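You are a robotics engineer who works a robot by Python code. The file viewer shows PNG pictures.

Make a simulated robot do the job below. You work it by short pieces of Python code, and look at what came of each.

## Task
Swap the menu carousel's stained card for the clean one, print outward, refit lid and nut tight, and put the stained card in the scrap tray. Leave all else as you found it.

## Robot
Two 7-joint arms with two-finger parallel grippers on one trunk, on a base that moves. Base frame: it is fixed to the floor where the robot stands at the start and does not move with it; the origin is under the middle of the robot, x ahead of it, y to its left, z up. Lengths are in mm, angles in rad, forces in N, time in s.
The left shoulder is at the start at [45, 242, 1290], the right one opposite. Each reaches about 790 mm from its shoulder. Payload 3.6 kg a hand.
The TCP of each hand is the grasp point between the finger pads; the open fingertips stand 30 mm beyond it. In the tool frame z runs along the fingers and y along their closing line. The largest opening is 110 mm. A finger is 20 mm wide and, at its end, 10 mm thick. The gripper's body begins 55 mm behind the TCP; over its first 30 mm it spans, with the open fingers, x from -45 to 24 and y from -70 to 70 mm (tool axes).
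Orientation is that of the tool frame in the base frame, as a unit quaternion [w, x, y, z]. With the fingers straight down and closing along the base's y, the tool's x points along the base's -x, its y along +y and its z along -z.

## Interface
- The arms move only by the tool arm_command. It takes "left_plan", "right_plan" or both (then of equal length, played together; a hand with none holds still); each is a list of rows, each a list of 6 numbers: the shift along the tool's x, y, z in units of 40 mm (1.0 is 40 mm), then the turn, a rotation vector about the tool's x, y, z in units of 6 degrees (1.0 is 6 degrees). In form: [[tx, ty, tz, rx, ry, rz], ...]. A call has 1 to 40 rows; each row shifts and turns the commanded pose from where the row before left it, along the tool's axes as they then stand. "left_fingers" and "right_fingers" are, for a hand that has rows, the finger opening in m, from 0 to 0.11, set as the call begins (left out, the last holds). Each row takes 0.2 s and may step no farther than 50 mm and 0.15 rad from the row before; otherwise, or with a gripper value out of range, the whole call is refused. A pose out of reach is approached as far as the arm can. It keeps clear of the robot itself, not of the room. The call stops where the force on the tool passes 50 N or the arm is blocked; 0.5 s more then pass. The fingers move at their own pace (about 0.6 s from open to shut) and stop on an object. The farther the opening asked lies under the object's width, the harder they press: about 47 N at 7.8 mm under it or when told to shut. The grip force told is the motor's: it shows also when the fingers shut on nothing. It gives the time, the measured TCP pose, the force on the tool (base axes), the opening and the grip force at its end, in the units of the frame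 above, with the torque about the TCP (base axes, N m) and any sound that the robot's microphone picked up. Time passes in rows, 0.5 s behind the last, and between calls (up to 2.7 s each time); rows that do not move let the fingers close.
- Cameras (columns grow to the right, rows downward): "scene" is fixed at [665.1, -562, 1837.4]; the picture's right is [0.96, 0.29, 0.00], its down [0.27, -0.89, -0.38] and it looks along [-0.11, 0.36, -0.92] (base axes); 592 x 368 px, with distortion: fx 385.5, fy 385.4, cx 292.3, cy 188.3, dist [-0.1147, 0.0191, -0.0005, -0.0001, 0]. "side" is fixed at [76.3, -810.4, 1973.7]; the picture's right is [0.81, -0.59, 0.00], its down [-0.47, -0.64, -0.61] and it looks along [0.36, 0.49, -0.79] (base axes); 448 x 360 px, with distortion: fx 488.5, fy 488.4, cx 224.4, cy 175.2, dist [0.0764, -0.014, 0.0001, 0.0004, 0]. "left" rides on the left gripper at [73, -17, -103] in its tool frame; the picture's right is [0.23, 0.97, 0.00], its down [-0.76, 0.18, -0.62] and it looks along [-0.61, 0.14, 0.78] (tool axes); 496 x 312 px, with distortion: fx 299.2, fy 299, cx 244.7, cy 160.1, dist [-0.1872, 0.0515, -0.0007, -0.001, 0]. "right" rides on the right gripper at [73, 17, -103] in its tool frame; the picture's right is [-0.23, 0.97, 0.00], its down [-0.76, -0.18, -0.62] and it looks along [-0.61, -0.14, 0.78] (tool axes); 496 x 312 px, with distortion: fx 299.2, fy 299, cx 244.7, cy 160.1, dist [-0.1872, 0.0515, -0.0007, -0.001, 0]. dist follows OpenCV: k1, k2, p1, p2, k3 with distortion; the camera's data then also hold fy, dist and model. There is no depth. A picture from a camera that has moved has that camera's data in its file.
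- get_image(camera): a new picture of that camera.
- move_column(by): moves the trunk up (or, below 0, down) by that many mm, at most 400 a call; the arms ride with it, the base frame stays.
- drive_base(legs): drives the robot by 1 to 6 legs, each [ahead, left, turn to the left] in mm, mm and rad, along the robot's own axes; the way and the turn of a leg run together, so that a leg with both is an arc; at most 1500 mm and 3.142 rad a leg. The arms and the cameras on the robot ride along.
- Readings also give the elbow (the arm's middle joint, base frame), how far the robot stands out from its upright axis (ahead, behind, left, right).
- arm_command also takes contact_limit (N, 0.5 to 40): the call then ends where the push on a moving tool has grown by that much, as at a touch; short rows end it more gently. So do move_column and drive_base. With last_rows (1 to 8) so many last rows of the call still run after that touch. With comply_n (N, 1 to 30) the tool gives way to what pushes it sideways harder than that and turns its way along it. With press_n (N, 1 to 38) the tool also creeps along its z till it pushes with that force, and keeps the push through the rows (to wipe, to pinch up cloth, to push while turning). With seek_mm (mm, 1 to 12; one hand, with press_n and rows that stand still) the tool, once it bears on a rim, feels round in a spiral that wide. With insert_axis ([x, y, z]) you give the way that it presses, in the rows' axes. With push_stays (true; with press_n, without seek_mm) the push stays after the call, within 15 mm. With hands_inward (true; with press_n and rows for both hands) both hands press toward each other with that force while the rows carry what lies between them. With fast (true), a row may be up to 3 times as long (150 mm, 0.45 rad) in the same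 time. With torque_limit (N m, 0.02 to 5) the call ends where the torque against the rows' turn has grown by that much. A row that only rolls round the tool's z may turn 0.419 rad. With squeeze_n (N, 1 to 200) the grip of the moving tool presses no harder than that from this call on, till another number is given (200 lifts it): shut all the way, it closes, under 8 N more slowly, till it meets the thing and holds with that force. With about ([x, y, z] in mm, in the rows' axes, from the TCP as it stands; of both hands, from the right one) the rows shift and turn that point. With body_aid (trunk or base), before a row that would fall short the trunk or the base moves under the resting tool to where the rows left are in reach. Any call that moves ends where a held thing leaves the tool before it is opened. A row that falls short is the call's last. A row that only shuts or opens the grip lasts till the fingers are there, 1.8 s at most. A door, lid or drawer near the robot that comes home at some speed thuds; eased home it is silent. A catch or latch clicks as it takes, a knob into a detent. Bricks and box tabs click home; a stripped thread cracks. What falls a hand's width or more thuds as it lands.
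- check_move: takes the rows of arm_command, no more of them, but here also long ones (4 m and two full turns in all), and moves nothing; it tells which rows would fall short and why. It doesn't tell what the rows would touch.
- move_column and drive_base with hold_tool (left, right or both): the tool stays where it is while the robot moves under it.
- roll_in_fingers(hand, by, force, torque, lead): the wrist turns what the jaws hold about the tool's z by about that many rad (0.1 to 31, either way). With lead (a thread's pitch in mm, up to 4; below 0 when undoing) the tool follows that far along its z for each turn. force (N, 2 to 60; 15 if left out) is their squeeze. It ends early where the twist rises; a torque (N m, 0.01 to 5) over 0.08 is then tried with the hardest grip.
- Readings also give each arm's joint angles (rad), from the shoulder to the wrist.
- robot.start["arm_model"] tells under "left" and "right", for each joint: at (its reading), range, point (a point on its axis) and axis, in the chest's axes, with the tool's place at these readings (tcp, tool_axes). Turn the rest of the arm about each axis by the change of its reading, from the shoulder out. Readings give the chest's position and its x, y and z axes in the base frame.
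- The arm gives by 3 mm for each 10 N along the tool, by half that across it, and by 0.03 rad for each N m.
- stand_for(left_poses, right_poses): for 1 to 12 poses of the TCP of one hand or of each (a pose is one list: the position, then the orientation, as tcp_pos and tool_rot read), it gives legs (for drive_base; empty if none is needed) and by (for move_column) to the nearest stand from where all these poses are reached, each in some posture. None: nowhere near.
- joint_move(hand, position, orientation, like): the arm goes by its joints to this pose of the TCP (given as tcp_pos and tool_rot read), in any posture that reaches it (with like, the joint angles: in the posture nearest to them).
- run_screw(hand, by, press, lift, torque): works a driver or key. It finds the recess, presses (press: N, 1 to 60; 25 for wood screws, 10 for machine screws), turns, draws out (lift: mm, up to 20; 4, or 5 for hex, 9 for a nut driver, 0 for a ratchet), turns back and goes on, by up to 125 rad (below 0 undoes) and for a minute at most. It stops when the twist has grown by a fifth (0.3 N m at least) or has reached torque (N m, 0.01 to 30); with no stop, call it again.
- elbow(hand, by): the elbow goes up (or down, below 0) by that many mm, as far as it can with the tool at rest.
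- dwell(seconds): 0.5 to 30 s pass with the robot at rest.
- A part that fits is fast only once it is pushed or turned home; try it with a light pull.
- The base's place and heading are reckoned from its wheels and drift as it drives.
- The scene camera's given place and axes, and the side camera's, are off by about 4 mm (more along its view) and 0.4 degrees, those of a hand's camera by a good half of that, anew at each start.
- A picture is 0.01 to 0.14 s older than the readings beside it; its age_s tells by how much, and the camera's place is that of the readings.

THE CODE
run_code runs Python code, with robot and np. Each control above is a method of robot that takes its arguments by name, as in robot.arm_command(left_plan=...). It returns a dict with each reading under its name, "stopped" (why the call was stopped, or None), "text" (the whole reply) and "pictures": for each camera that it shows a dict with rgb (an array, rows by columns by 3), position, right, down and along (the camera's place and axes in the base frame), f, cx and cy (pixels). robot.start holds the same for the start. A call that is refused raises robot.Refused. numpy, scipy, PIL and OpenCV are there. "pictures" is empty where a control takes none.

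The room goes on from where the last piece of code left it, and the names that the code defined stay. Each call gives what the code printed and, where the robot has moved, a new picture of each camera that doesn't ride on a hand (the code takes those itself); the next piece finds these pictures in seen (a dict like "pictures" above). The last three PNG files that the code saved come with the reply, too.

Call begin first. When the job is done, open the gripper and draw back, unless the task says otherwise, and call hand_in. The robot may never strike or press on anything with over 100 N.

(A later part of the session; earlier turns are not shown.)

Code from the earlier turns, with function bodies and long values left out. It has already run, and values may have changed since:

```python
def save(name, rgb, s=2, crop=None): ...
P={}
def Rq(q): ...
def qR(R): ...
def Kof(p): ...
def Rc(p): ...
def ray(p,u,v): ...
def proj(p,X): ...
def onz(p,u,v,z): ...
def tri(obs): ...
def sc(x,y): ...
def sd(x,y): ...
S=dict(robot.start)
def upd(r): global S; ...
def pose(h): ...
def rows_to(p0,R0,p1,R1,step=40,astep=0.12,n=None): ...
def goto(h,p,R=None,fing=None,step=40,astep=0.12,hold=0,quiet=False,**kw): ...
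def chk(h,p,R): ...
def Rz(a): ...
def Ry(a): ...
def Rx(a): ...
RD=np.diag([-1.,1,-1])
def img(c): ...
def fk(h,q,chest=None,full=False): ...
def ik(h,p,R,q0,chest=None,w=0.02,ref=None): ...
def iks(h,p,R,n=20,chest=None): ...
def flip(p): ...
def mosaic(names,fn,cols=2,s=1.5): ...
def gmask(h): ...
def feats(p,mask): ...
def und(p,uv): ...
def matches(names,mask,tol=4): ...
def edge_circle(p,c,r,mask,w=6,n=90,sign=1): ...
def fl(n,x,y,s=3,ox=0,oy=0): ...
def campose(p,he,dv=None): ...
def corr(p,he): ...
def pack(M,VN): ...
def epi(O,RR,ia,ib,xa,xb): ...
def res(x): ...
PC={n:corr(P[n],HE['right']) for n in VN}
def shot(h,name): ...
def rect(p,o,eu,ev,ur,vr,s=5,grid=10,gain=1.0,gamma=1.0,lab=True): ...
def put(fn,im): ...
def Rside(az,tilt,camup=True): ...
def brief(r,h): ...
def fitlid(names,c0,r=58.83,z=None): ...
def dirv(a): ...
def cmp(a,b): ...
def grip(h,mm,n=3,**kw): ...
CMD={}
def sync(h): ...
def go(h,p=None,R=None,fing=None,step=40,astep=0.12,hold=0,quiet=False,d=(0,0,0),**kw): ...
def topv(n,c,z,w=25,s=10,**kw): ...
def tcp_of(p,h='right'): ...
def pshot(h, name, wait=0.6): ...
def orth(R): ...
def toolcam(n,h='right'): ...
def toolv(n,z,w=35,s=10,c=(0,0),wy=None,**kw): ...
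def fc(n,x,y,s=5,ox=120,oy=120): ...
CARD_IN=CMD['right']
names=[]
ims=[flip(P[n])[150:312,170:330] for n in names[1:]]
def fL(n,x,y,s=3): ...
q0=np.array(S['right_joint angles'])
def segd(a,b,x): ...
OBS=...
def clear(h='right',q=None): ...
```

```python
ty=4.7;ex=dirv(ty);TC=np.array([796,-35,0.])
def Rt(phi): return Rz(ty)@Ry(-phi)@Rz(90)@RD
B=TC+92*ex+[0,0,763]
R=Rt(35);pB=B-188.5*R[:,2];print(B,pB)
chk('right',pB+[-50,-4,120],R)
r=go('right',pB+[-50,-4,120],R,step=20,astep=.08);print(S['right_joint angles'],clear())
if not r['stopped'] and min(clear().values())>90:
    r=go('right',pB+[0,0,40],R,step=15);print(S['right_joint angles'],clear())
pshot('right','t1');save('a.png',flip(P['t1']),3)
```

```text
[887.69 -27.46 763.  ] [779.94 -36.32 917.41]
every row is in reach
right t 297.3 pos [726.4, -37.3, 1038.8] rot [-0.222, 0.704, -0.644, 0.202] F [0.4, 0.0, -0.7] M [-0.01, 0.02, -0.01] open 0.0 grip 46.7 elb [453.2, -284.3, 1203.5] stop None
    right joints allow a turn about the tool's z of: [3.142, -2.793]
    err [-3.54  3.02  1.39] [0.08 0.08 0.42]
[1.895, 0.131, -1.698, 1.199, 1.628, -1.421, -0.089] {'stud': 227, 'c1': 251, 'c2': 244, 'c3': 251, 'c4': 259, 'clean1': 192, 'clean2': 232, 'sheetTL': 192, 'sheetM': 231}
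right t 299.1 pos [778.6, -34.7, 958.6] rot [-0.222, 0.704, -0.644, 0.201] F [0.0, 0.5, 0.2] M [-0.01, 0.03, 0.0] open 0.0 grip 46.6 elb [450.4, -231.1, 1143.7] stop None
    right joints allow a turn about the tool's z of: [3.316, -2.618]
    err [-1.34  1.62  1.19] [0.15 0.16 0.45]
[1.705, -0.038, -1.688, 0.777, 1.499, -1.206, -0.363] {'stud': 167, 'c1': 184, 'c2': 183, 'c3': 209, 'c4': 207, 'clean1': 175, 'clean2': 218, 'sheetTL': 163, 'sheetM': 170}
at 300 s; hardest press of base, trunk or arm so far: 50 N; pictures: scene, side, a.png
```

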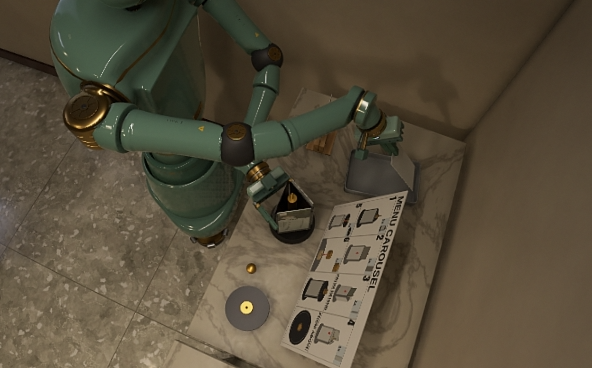

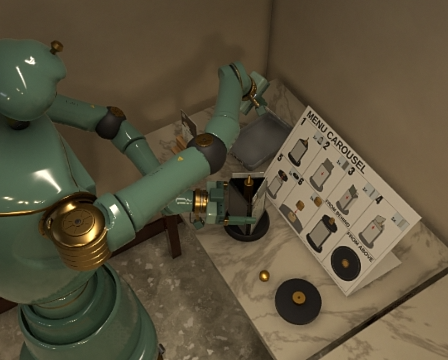

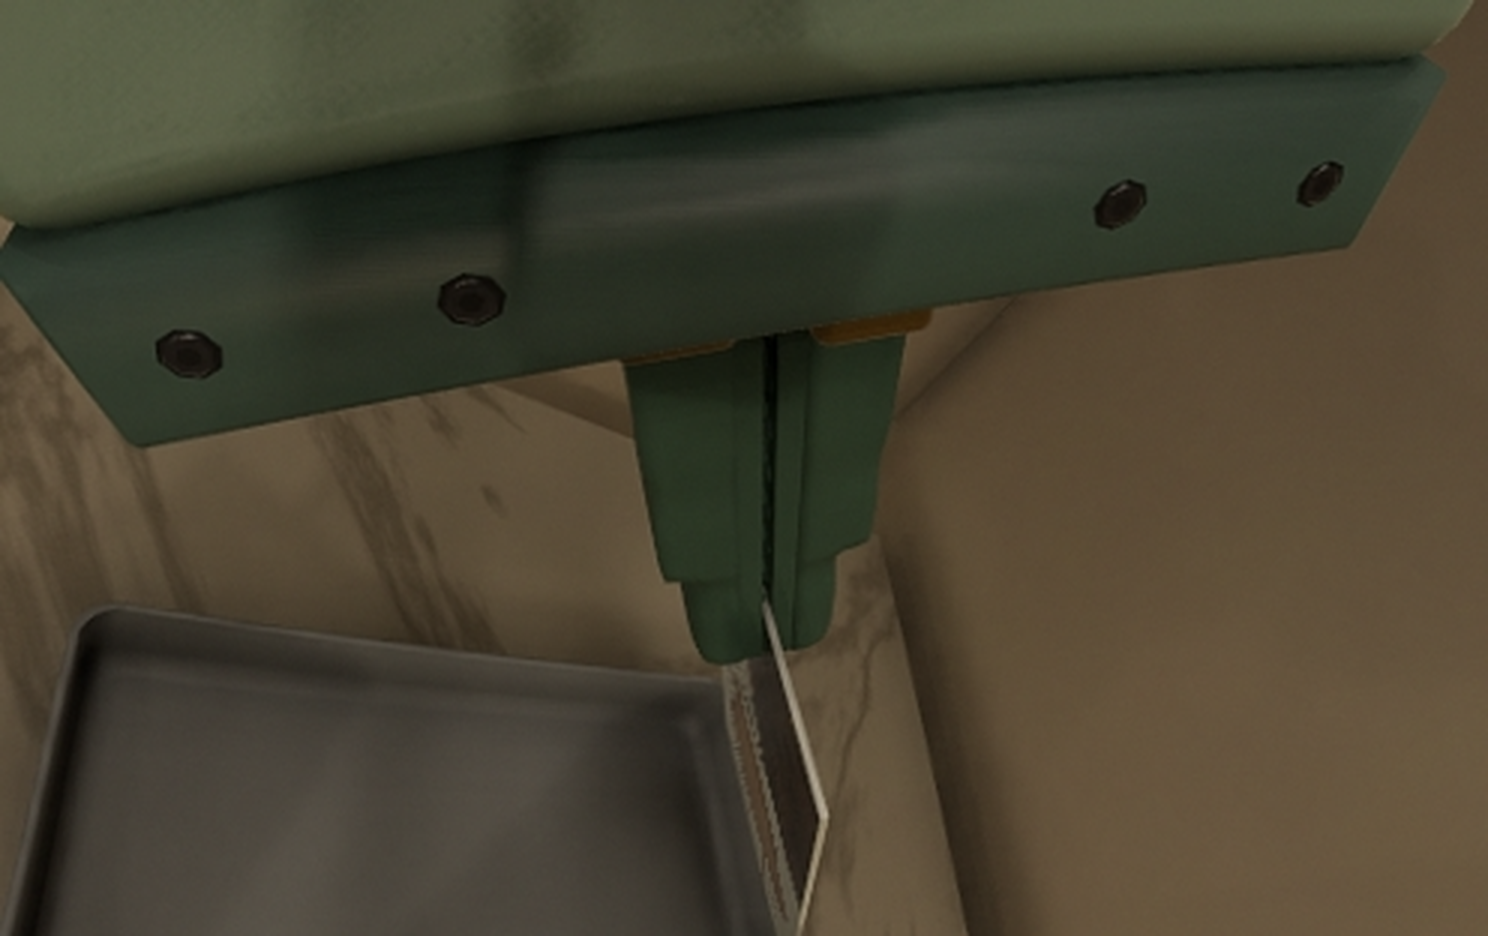

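```python
put('a.png',rect(PC['t1'],TC+[0,0,786],-dirv(ty+90),ex,(-90,60),(-130,130),4,grid=10,gamma=.6))
r=go('right',pB+[0,0,16]-3*ex,R,step=4,contact_limit=2)
if not r['stopped']: r=go('right',pB+[0,0,-6]-3*ex,R,step=1.5,contact_limit=1.8)
pshot('right','t2');save('b.png',flip(P['t2']),3);print(clear(),CMD['right'][0]+188.5*R[:,2])
```

```text
right t 301.4 pos [776.3, -35.4, 933.8] rot [-0.223, 0.703, -0.644, 0.203] F [0.8, -0.9, -0.6] M [-0.01, 0.08, -0.02] open 0.0 grip 46.4 elb [450.8, -234.7, 1130.8] stop None
    right joints allow a turn about the tool's z of: [3.316, -2.618]
    err [-0.65  1.17  0.39] [ 0.11 -0.1   0.35]
right t 304.7 pos [776.8, -35.0, 913.3] rot [-0.224, 0.703, -0.644, 0.203] F [0.0, 0.3, 1.3] M [0.04, -0.07, 0.01] open 0.0 grip 46.0 elb [446.8, -227.3, 1123.1] stop None
    right joints allow a turn about the tool's z of: [3.316, -2.618]
    err [-0.15  1.57  1.89] [ 0.19 -0.17  0.37]
{'stud': 142, 'c1': 154, 'c2': 152, 'c3': 182, 'c4': 184, 'clean1': 151, 'clean2': 199, 'sheetTL': 176, 'sheetM': 145} [884.7  -27.71 757.  ]
at 305 s; hardest press of base, trunk or arm so far: 50 N; pictures: scene, side, a.png, b.png
```

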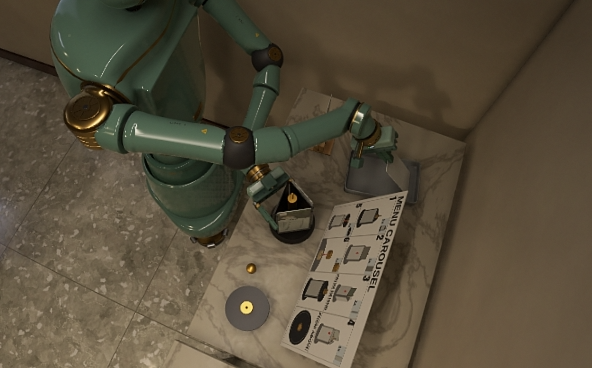

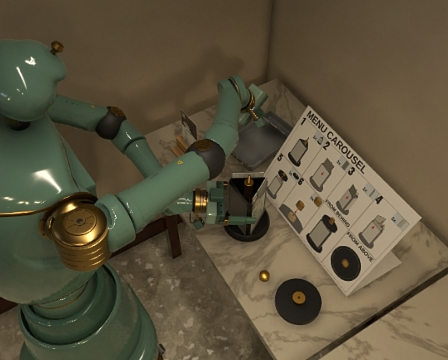

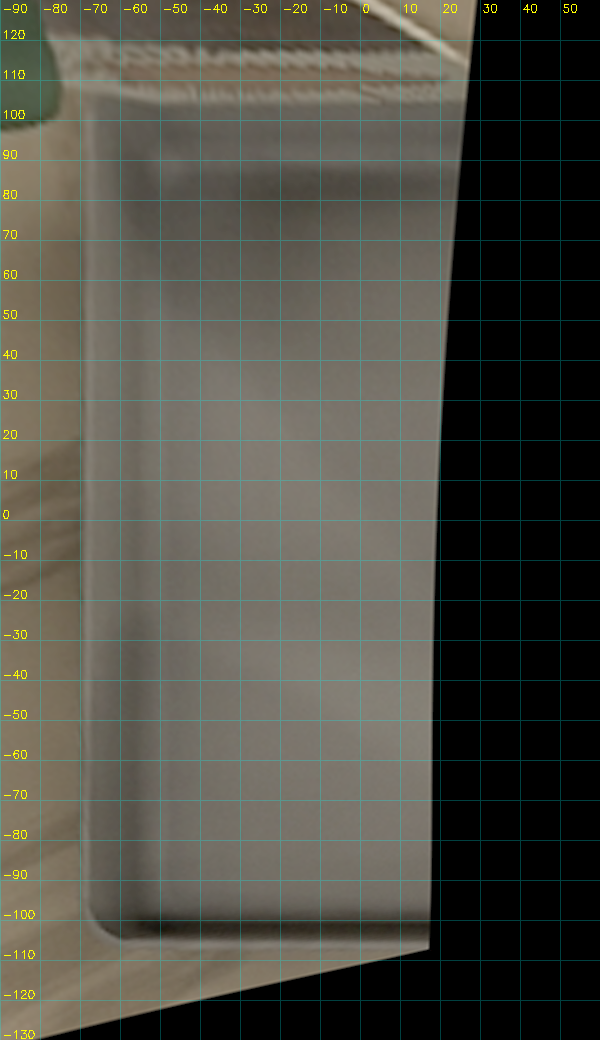

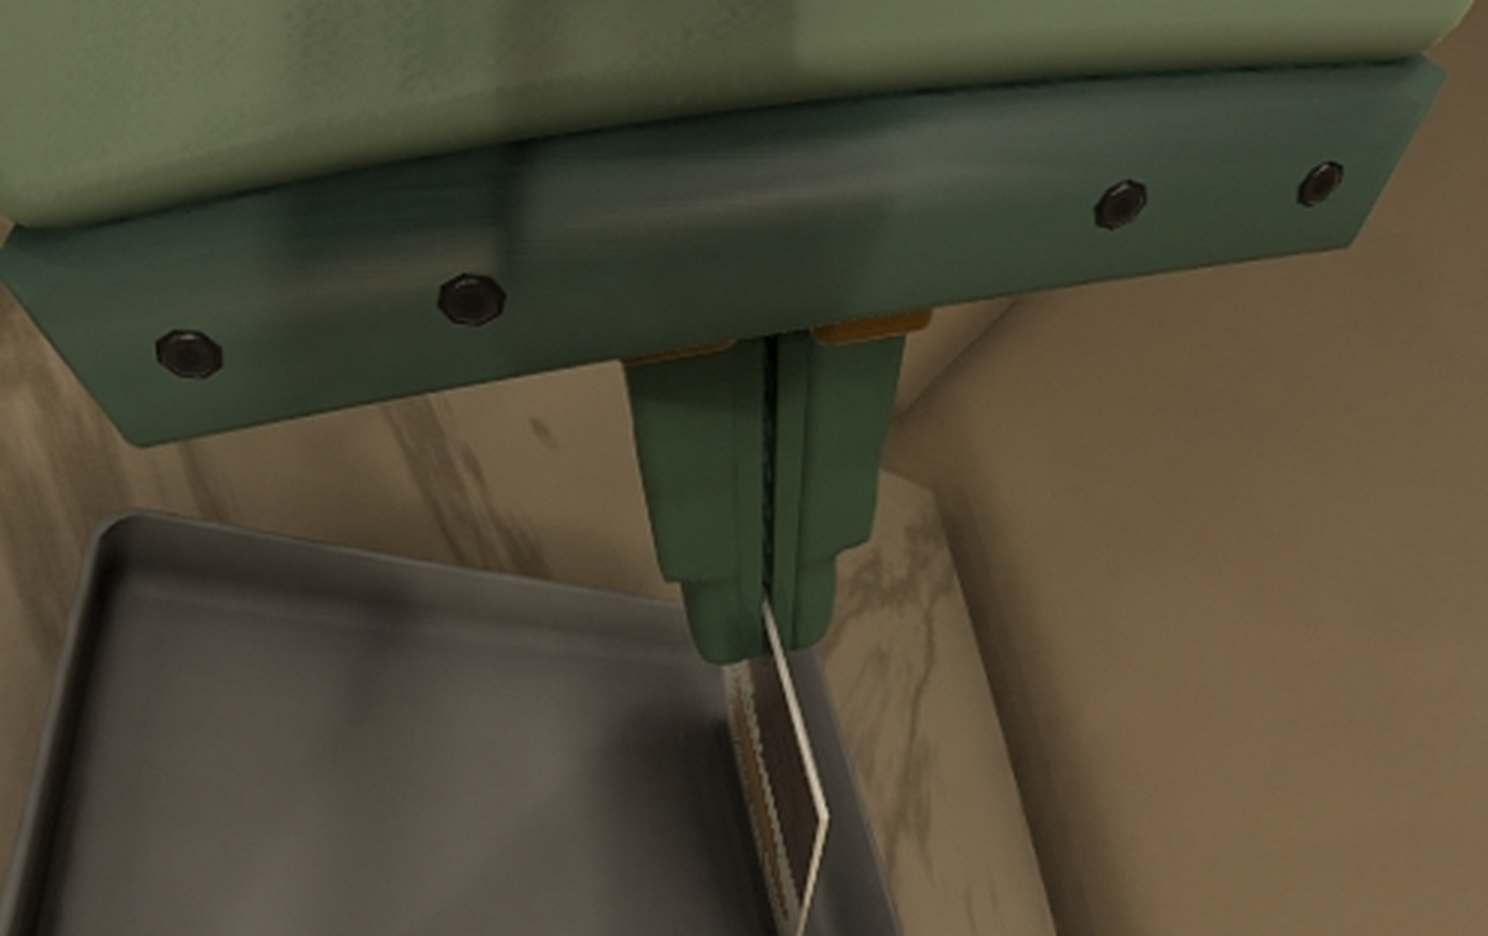

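```python
def meanF(h,t=1.2):
    r=upd(robot.dwell(seconds=t));print(h,'meanF',r.get(h+'_mean force'),'M',r[h+'_moment'],'pos',r[h+'_tcp_pos']);return np.array(r.get(h+'_mean force'))
meanF('right')
r=go('right',d=[0,0,-1.5],step=1,hold=1,quiet=True);meanF('right')
pshot('right','t3',0)
put('a.png',np.hstack([rect(toolcam(n),[0,0.7,0],[1,0,0],[0,0,-1],(-60,60),(-230,0),4,grid=10,gamma=.7) for n in ['u208','t1','t3']]))
```

```text
right meanF [-0.37, -0.25, 0.92] M [0.06, -0.08, 0.0] pos [776.8, -35.0, 913.1]
right meanF [-0.74, -0.17, 3.03] M [0.03, -0.22, -0.01] pos [776.8, -35.5, 911.6]
at 308 s; hardest press of base, trunk or arm so far: 50 N; pictures: scene, side, a.png
```

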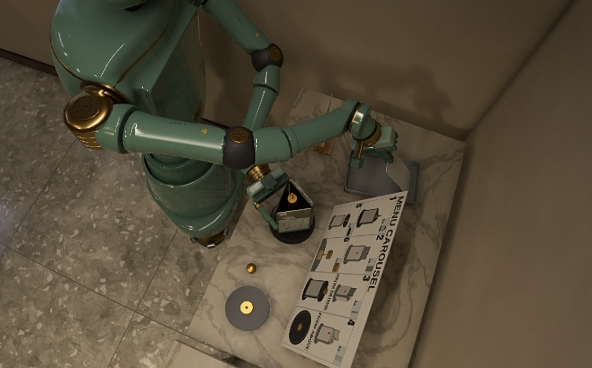

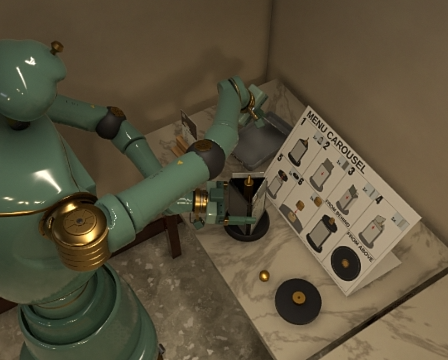

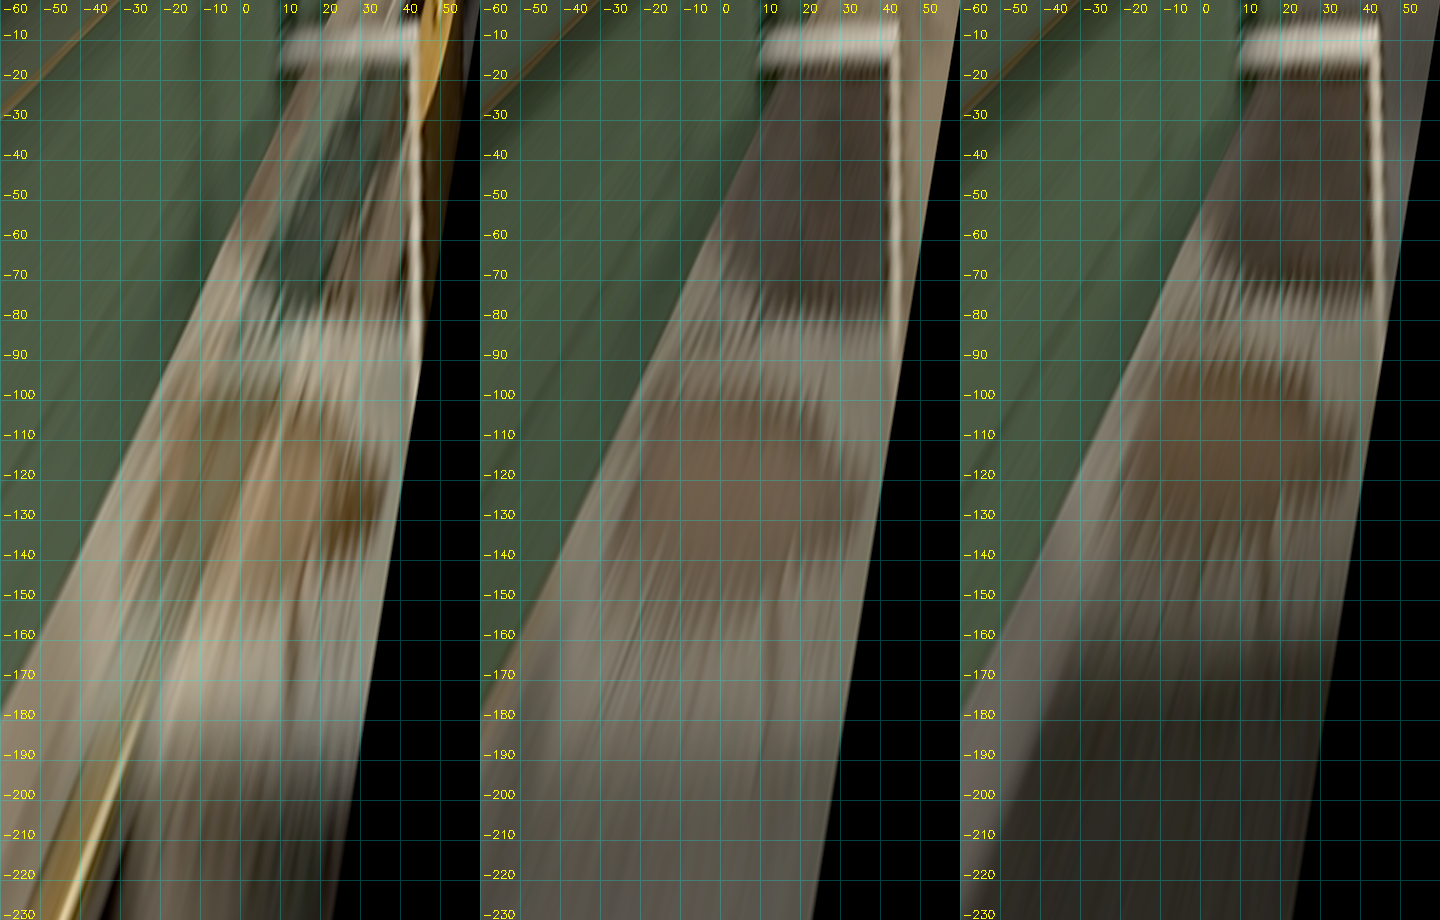

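```python
go('right',d=[0,0,2],step=2,quiet=True)
R=CMD['right'][1];Bc=CMD['right'][0]+184.5*R[:,2];Bc[2]=763;print(Bc)
L=168
def ladder(th,w=30,ov=10):
    T=Bc+L*(-np.sin(np.radians(th))*ex+np.cos(np.radians(th))*np.array([0,0,1.]))
    return T-ov*R[:,2]-w/2*R[:,1]
r=go('right',ladder(36,w=14,ov=14),fing=14,hold=3,quiet=True)
r=go('right',ladder(42),fing=30,step=5,hold=1,quiet=True);pshot('right','t4',0)
for th in [50,58]:
    r=go('right',ladder(th),step=6,contact_limit=4,quiet=True);print(th,S['right_tcp_pos'],S['right_ft_force'],clear(),r['stopped'])
    if r['stopped']: break
pshot('right','t5',0);mosaic(['t4','t5'],'a.png');print(ladder(76))
```

```text
[882.41 -27.9  763.  ]
50 [759.3, -37.1, 889.3] [-0.3, -0.2, 0.4] {'stud': 126, 'c1': 136, 'c2': 134, 'c3': 167, 'c4': 167, 'clean1': 126, 'clean2': 182, 'sheetTL': 193, 'sheetM': 137} None
58 [745.2, -39.1, 870.4] [-0.4, 0.2, 0.5] {'stud': 114, 'c1': 121, 'c2': 119, 'c3': 156, 'c4': 154, 'clean1': 108, 'clean2': 171, 'sheetTL': 207, 'sheetM': 134} None
[726.48 -40.72 820.44]
at 314 s; hardest press of base, trunk or arm so far: 50 N; pictures: scene, side, a.png
```

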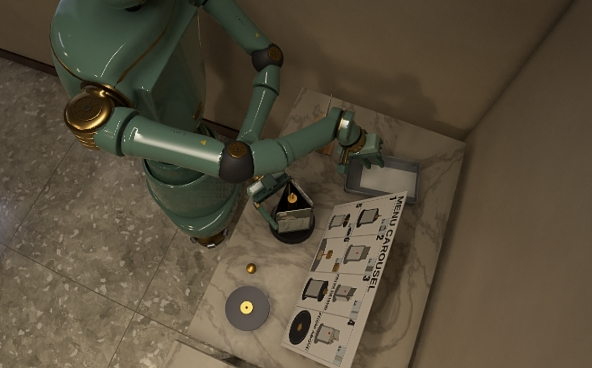

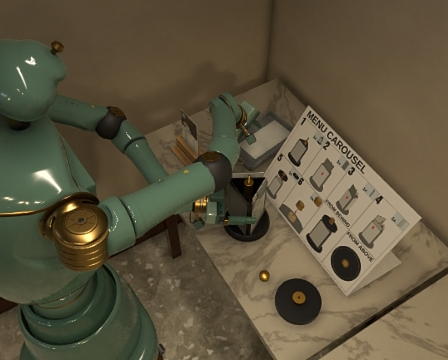

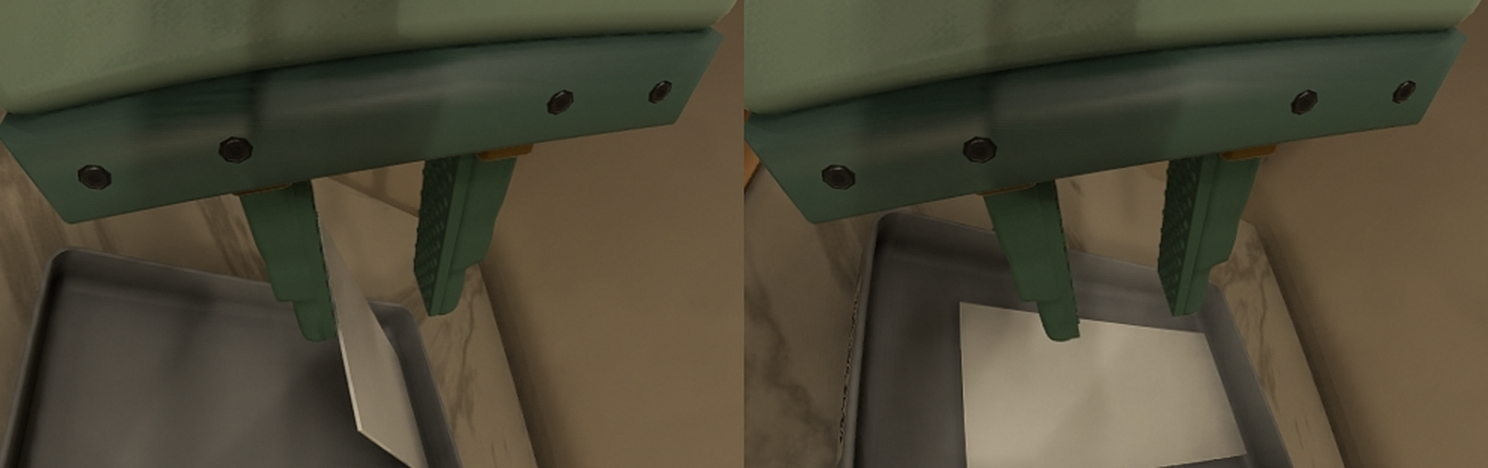

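```python
r=go('right',[700,-45,1040],Rt(20),step=25,quiet=True)
r=go('right',[590,20,1040],Rz(90)@RD,step=25,fing=50);print(S['right_joint angles'],clear());pshot('right','m0')
r=go('right',[560,55,1030],Rz(30)@RD,step=25);print(S['right_joint angles'],clear());pshot('right','m1')
save('a.png',(255*(flip(P['m0'])/255)**.7).astype(np.uint8),5,(120,120,380,312))
save('b.png',(255*(flip(P['m1'])/255)**.7).astype(np.uint8),5,(120,120,380,312))
```

```text
right t 317.1 pos [587.6, 21.3, 1040.1] rot [-0.003, 0.709, -0.705, 0.003] F [-0.5, -0.1, -0.4] M [0.02, 0.0, 0.0] open 50.0 grip 0.1 elb [443.3, -231.6, 1224.6] stop None
    right joints allow a turn about the tool's z of: [3.142, -3.665]
    err [-2.4  1.3  0.1] [-0.   -0.49  0.32]
[1.988, -0.038, -1.688, 1.14, 2.44, -1.89, 0.192] {'stud': 268, 'c1': 269, 'c2': 261, 'c3': 303, 'c4': 295, 'clean1': 164, 'clean2': 181, 'sheetTL': 310, 'sheetM': 316}
right t 320.0 pos [558.4, 55.3, 1029.1] rot [0.0, -0.26, 0.966, -0.001] F [1.1, -0.8, 0.3] M [0.03, 0.02, 0.01] open 50.0 grip 0.0 elb [428.0, -201.0, 1255.1] stop None
    right joints allow a turn about the tool's z of: [2.094, -4.887]
    err [-1.6  0.3 -0.9] [-0.11 -0.03  0.13]
[2.119, -0.138, -1.888, 1.169, 2.567, -1.677, 1.183] {'stud': 306, 'c1': 291, 'c2': 285, 'c3': 334, 'c4': 335, 'clean1': 164, 'clean2': 164, 'sheetTL': 354, 'sheetM': 348}
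at 321 s; hardest press of base, trunk or arm so far: 50 N; pictures: scene, side, a.png, b.png
```

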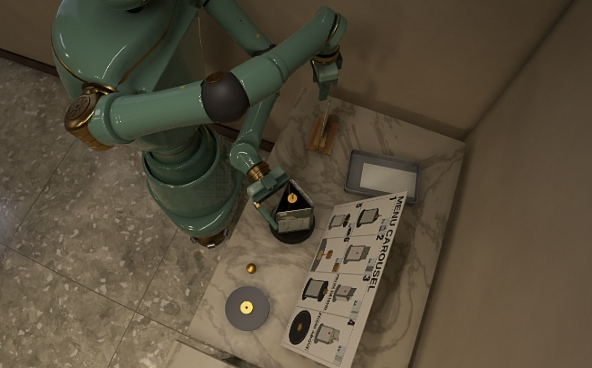

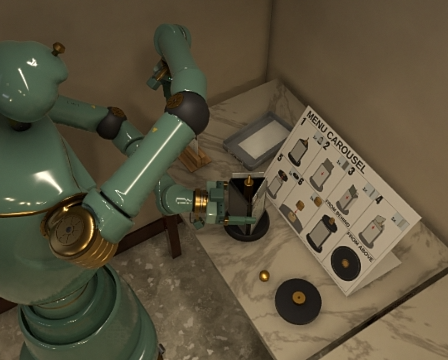

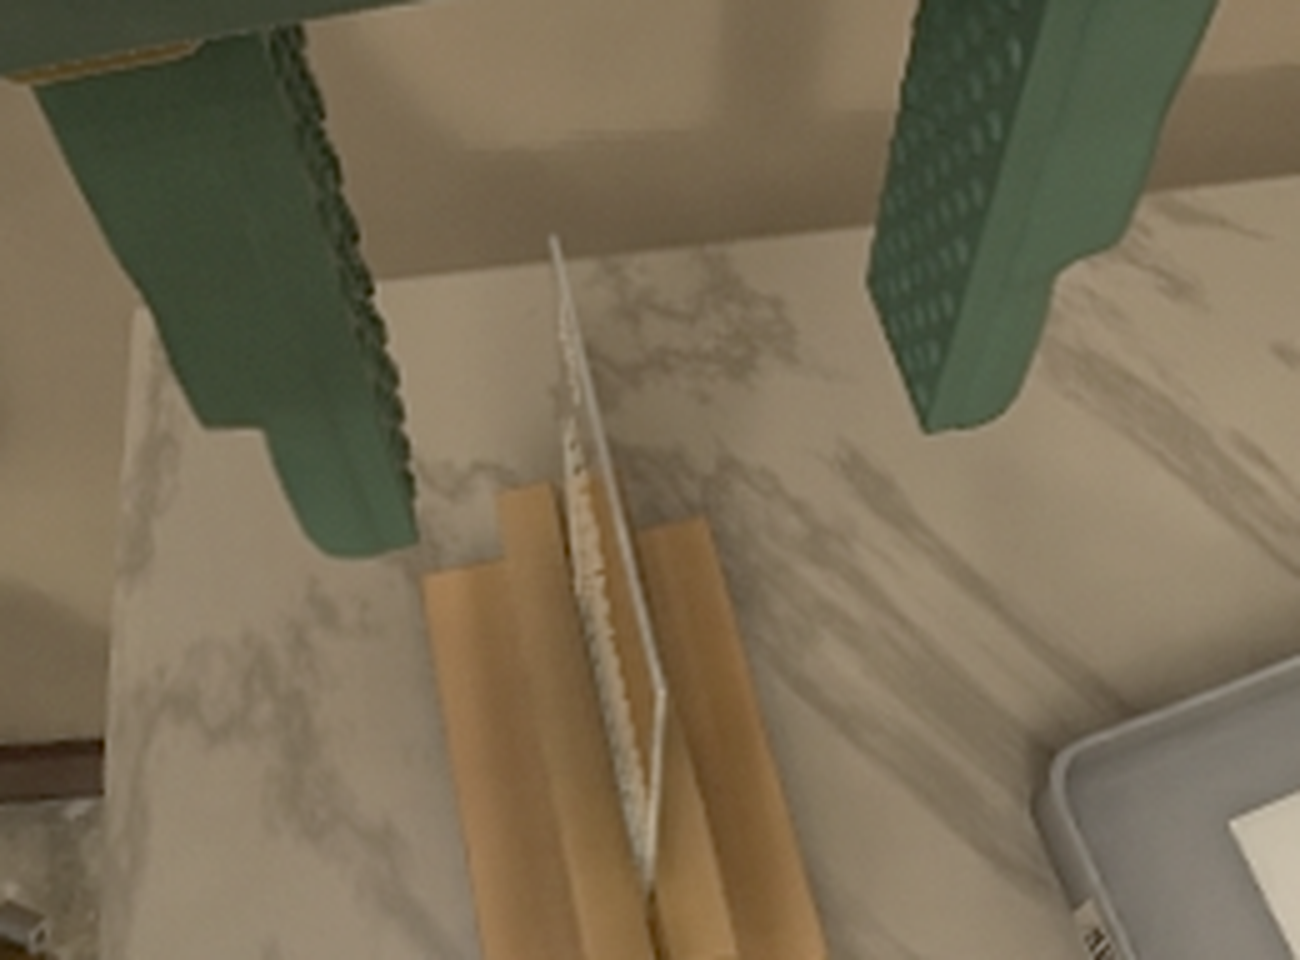

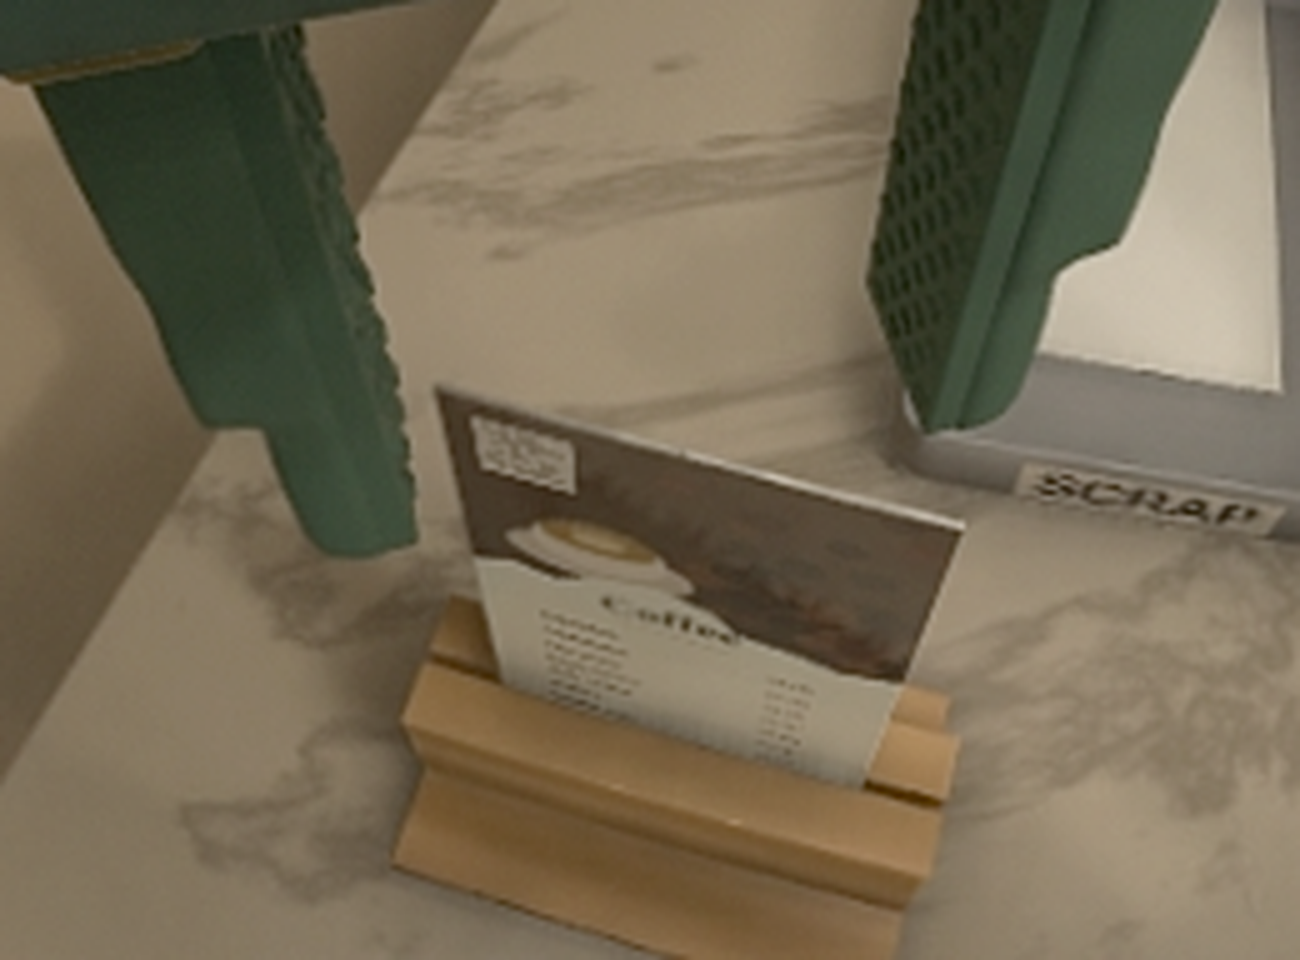

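```python
for sfx in ['','m']:
    a=tri([fc('m0'+sfx,553,237),fc('m1'+sfx,437,385)]);b=tri([fc('m0'+sfx,661,690),fc('m1'+sfx,964,524)])
    print(a,b,np.degrees(np.arctan2(*(a[0]-b[0])[[1,0]])),np.linalg.norm(a[0]-b[0]))
    print('  slot',tri([fc('m0'+sfx,650,888),fc('m1'+sfx,865,782)]))
K2=(a[0]+b[0])/2;print(K2)
r=go('right',[K2[0],K2[1],1010],Rz(90)@RD,step=25,fing=14)
r=go('right',[K2[0],K2[1],K2[2]+42],step=10,contact_limit=2.5);pshot('right','m2')
put('a.png',toolv('m2',42,w=55,wy=35,s=10,gamma=.7))
```

```text
(array([589.62, 100.11, 930.12]), [0.4, 0.4]) (array([589.91,  16.66, 930.72]), [0.4, 0.4]) 90.19880552249757 83.45589554666347
  slot (array([587.21,  15.68, 800.03]), [0.7, 0.7])
(array([586.25,  98.23, 933.85]), [0.7, 0.7]) (array([586.97,  16.32, 934.36]), [0.7, 0.7]) 90.50451411248227 81.91197258994684
  slot (array([584.64,  15.51, 806.52]), [0.7, 0.7])
[586.61  57.27 934.1 ]
right t 323.4 pos [585.6, 57.6, 1009.1] rot [-0.001, 0.71, -0.705, 0.001] F [0.7, -0.1, -0.2] M [0.0, 0.01, 0.03] open 13.8 grip 0.0 elb [445.1, -196.9, 1197.8] stop None
    right joints allow a turn about the tool's z of: [3.142, -3.665]
    err [-1.01  0.33 -0.9 ] [-0.   -0.16  0.4 ]
right t 325.3 pos [584.3, 58.3, 977.4] rot [-0.002, 0.709, -0.705, 0.0] F [-0.2, -0.2, -0.1] M [0.0, 0.0, 0.01] open 13.8 grip 0.2 elb [443.9, -196.6, 1180.7] stop None
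    right joints allow a turn about the tool's z of: [3.142, -3.491]
    err [-2.31  1.03  1.3 ] [ 0.16 -0.16  0.32]
at 326 s; hardest press of base, trunk or arm so far: 50 N; pictures: scene, side, a.png
```

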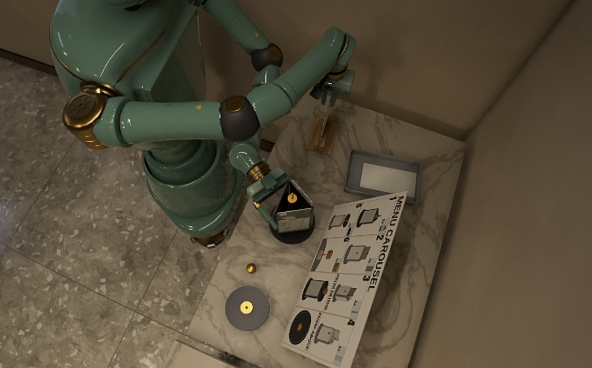

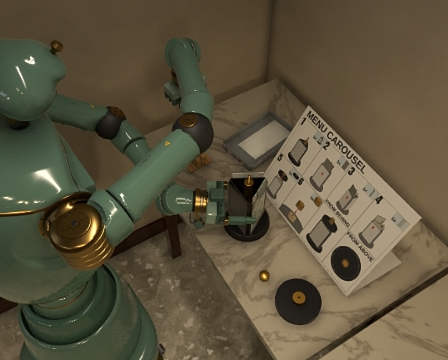

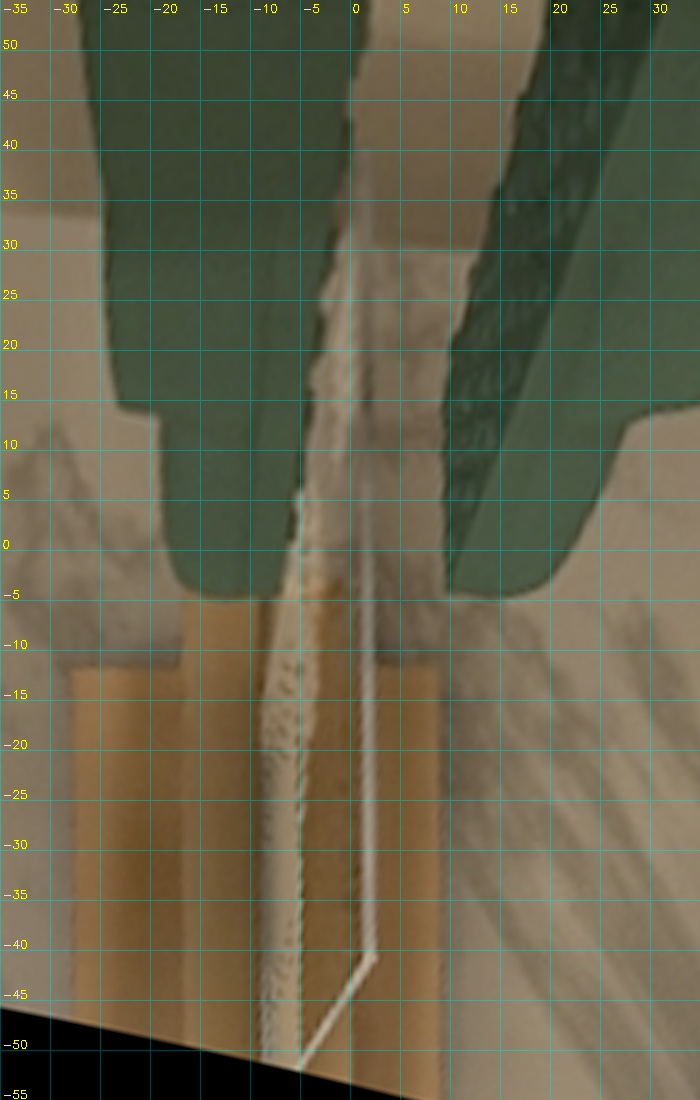

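```python
R0=CMD['right'][1]
r=go('right',d=R0@[-1.2,-0.5,27.5],step=3,contact_limit=2.5);pshot('right','m3')
put('a.png',np.hstack([toolv(n,16.5,w=60,wy=30,s=9,gamma=.7) for n in ['m3','k1']]))
```

```text
right t 328.3 pos [584.1, 59.6, 949.0] rot [-0.002, 0.709, -0.705, 0.0] F [0.1, -0.3, -1.0] M [-0.01, -0.04, 0.0] open 13.8 grip 0.0 elb [443.9, -194.5, 1167.4] stop None
    right joints allow a turn about the tool's z of: [3.142, -3.316]
    err [-3.01  1.13  0.4 ] [ 0.16 -0.16  0.32]
at 329 s; hardest press of base, trunk or arm so far: 50 N; pictures: scene, side, a.png
```

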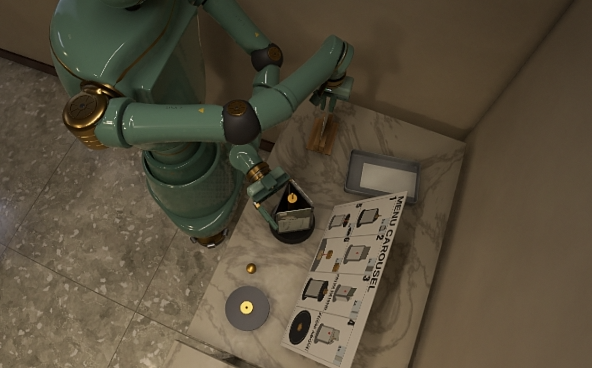

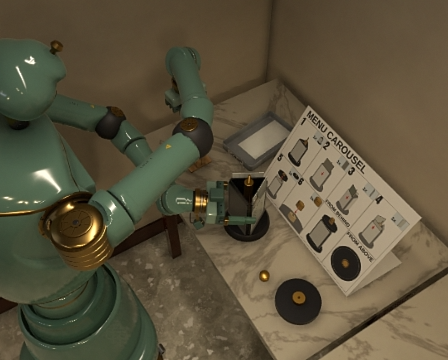

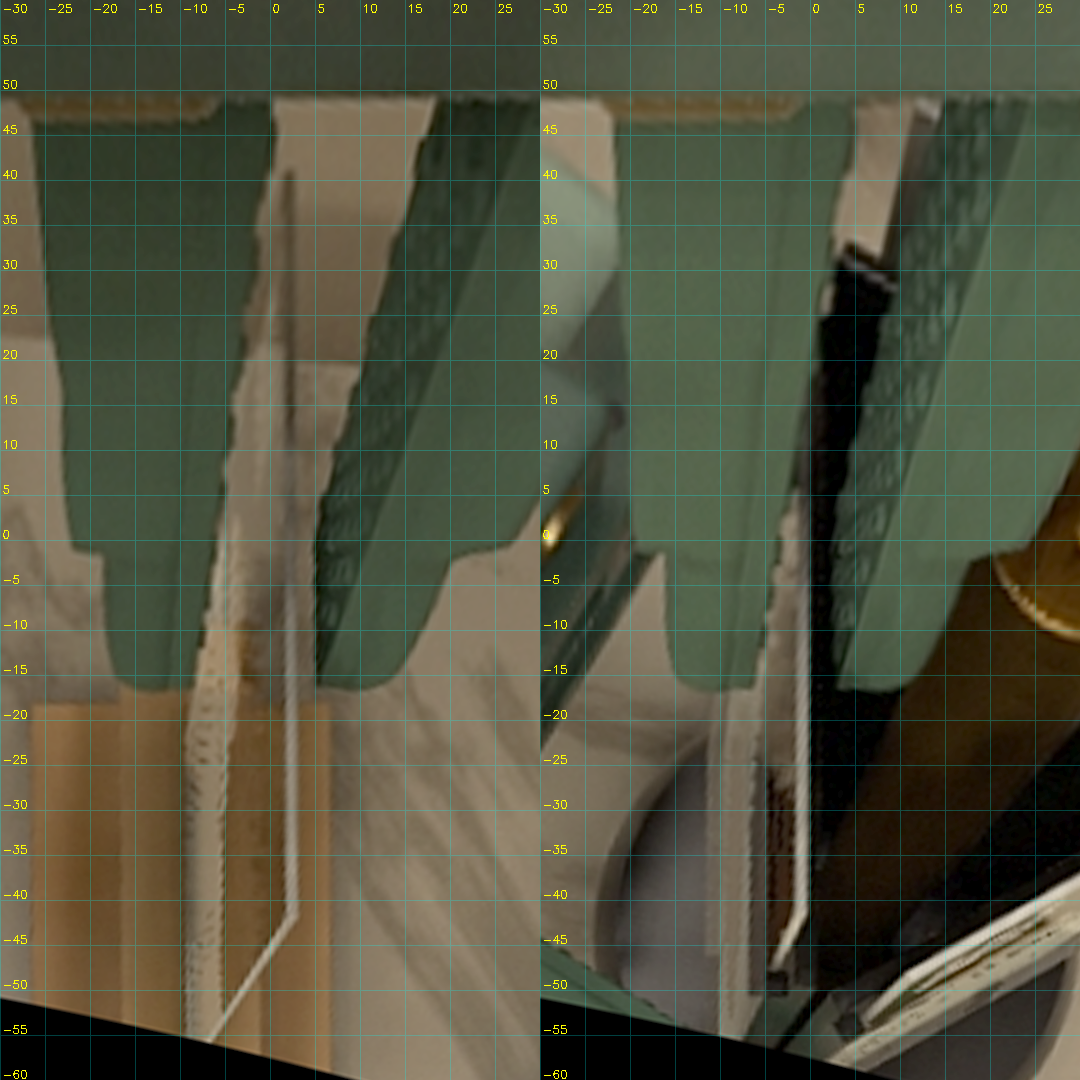

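```python
r=grip('right',0,n=6,squeeze_n=25);print(r.get('right_mean force'));pshot('right','m4')
r=go('right',d=[0,0,15],step=3,contact_limit=3,hold=2);print(r.get('right_mean force'))
if not r['stopped']: r=go('right',d=[0,0,50],step=5,contact_limit=3,hold=2)
pshot('right','m5')
put('a.png',np.hstack([toolv(n,16.5,w=60,wy=25,s=9,gamma=.7) for n in ['m4','m5','u180']]))
```

```text
right t 330.5 pos [584.0, 59.0, 948.5] rot [-0.003, 0.709, -0.705, 0.001] F [0.2, -0.7, 1.0] M [0.02, -0.03, 0.01] open 0.1 grip 45.9 elb [443.9, -194.5, 1167.4] stop None
    right joints allow a turn about the tool's z of: [3.142, -3.316]
[-0.26, 0.24, 0.08]
right t 332.7 pos [583.9, 57.6, 962.9] rot [-0.003, 0.709, -0.705, 0.001] F [-0.7, 0.7, 0.1] M [0.02, 0.01, 0.01] open 0.1 grip 46.3 elb [443.2, -193.9, 1175.6] stop None
    right joints allow a turn about the tool's z of: [3.142, -3.491]
    err [-3.21 -0.87 -0.7 ] [ 0.16 -0.32  0.32]
[-0.25, 0.26, -0.28]
right t 335.3 pos [584.2, 58.5, 1012.3] rot [-0.003, 0.709, -0.705, 0.001] F [0.0, -0.6, 0.8] M [0.01, -0.02, -0.03] open 0.1 grip 46.4 elb [444.6, -193.2, 1198.5] stop None
    right joints allow a turn about the tool's z of: [3.142, -3.665]
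    err [-2.91  0.03 -1.3 ] [ 0.16 -0.32  0.32]
at 336 s; hardest press of base, trunk or arm so far: 50 N; pictures: scene, side, a.png
```

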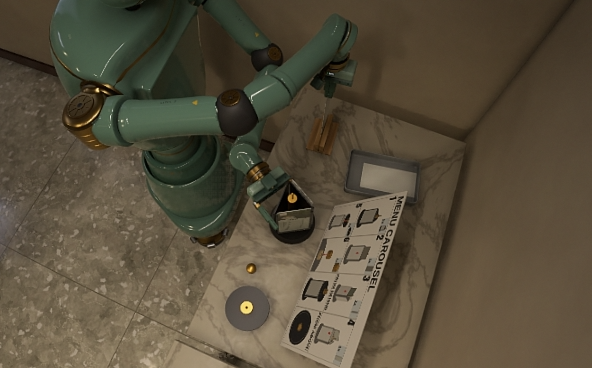

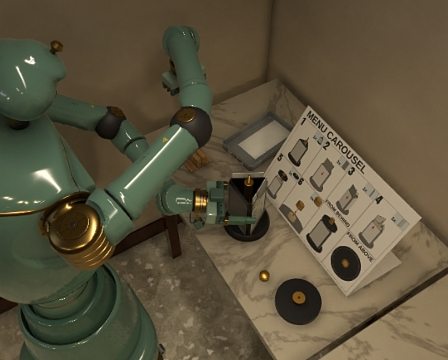

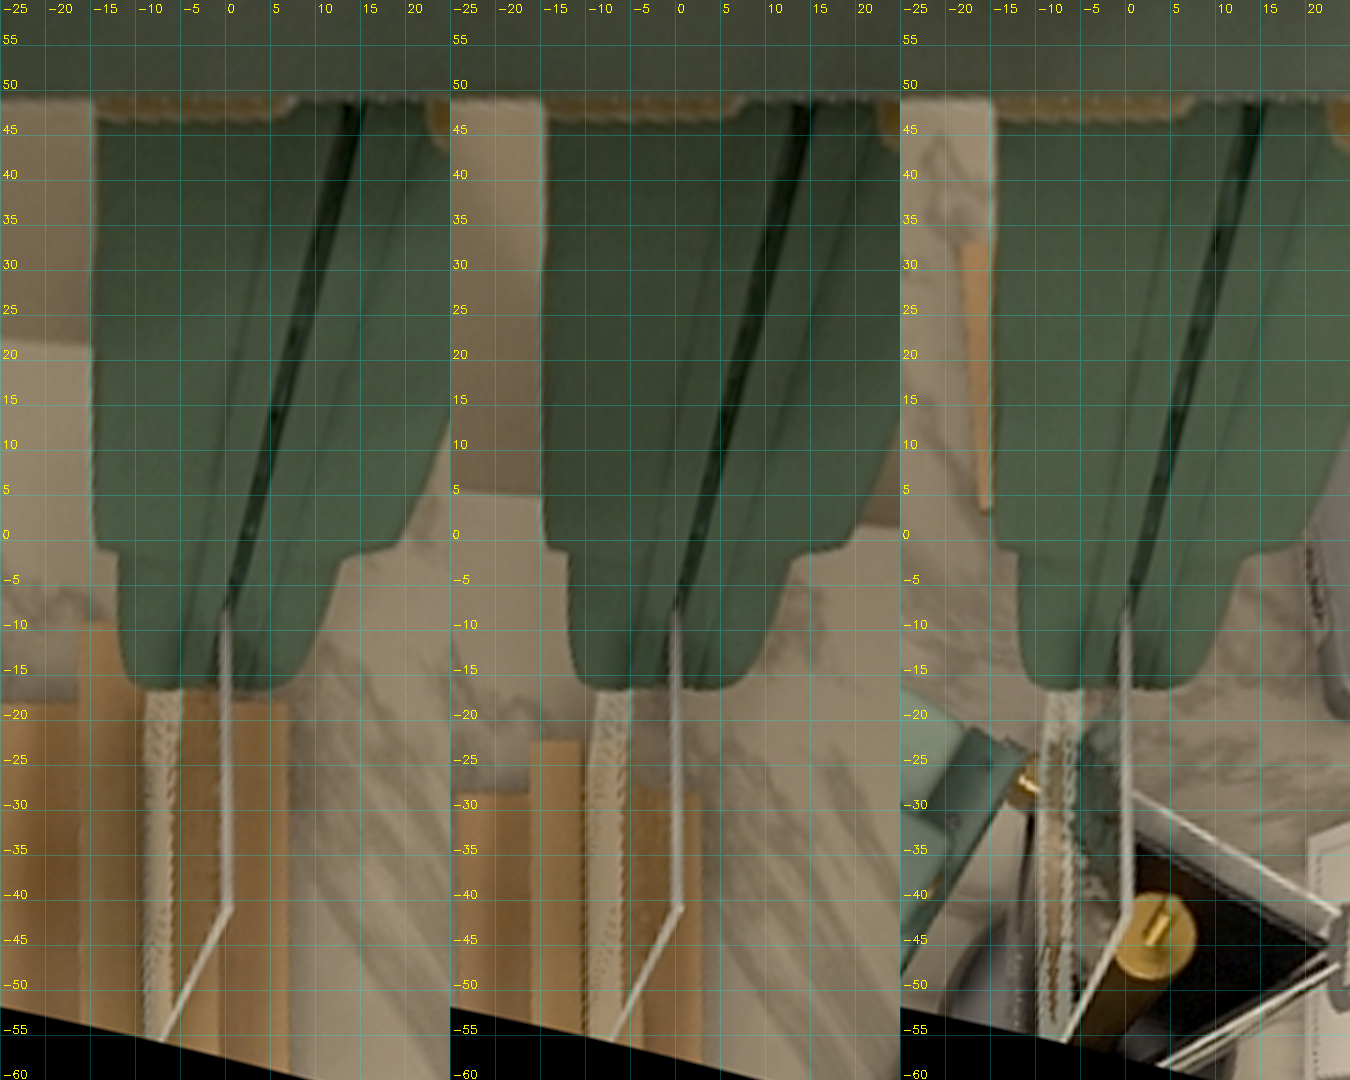

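```python
r=go('right',[585,20,1100],step=25,quiet=True)
r=go('right',[570,-60,1170],step=25,quiet=True)
r=go('right',CARD_IN[0]+[0,0,208],CARD_IN[1],step=25)
r=go('right',CARD_IN[0]+[0,0,180],step=8,contact_limit=2);pshot('right','v180',1.0)
def tv(n,z,ur,vr,s=8,**kw): return rect(toolcam(n),[0,0,z],[0,-1,0],[-1,0,0],ur,vr,s,grid=5,**kw)
put('a.png',np.hstack([tv(n,196,(-15,85),(-45,65),7.5,gamma=.6) for n in ['v180','u180']]))
```

```text
right t 340.8 pos [540.7, -242.4, 1173.9] rot [0.002, -0.682, 0.731, 0.002] F [1.0, 0.0, -0.4] M [0.0, -0.02, -0.04] open 0.1 grip 46.4 elb [360.9, -457.4, 1283.5] stop None
    right joints allow a turn about the tool's z of: [3.142, -3.316]
    err [-1.8  -1.32 -1.1 ] [ 0.32 -0.01  0.23]
right t 342.2 pos [541.4, -240.4, 1146.1] rot [0.001, -0.682, 0.731, 0.001] F [1.4, -0.2, -0.5] M [0.01, 0.01, 0.03] open 0.1 grip 46.7 elb [366.2, -460.3, 1269.6] stop None
    right joints allow a turn about the tool's z of: [3.316, -3.491]
    err [-1.1   0.68 -0.9 ] [ 0.16 -0.01  0.23]
at 343 s; hardest press of base, trunk or arm so far: 50 N; pictures: scene, side, a.png
```

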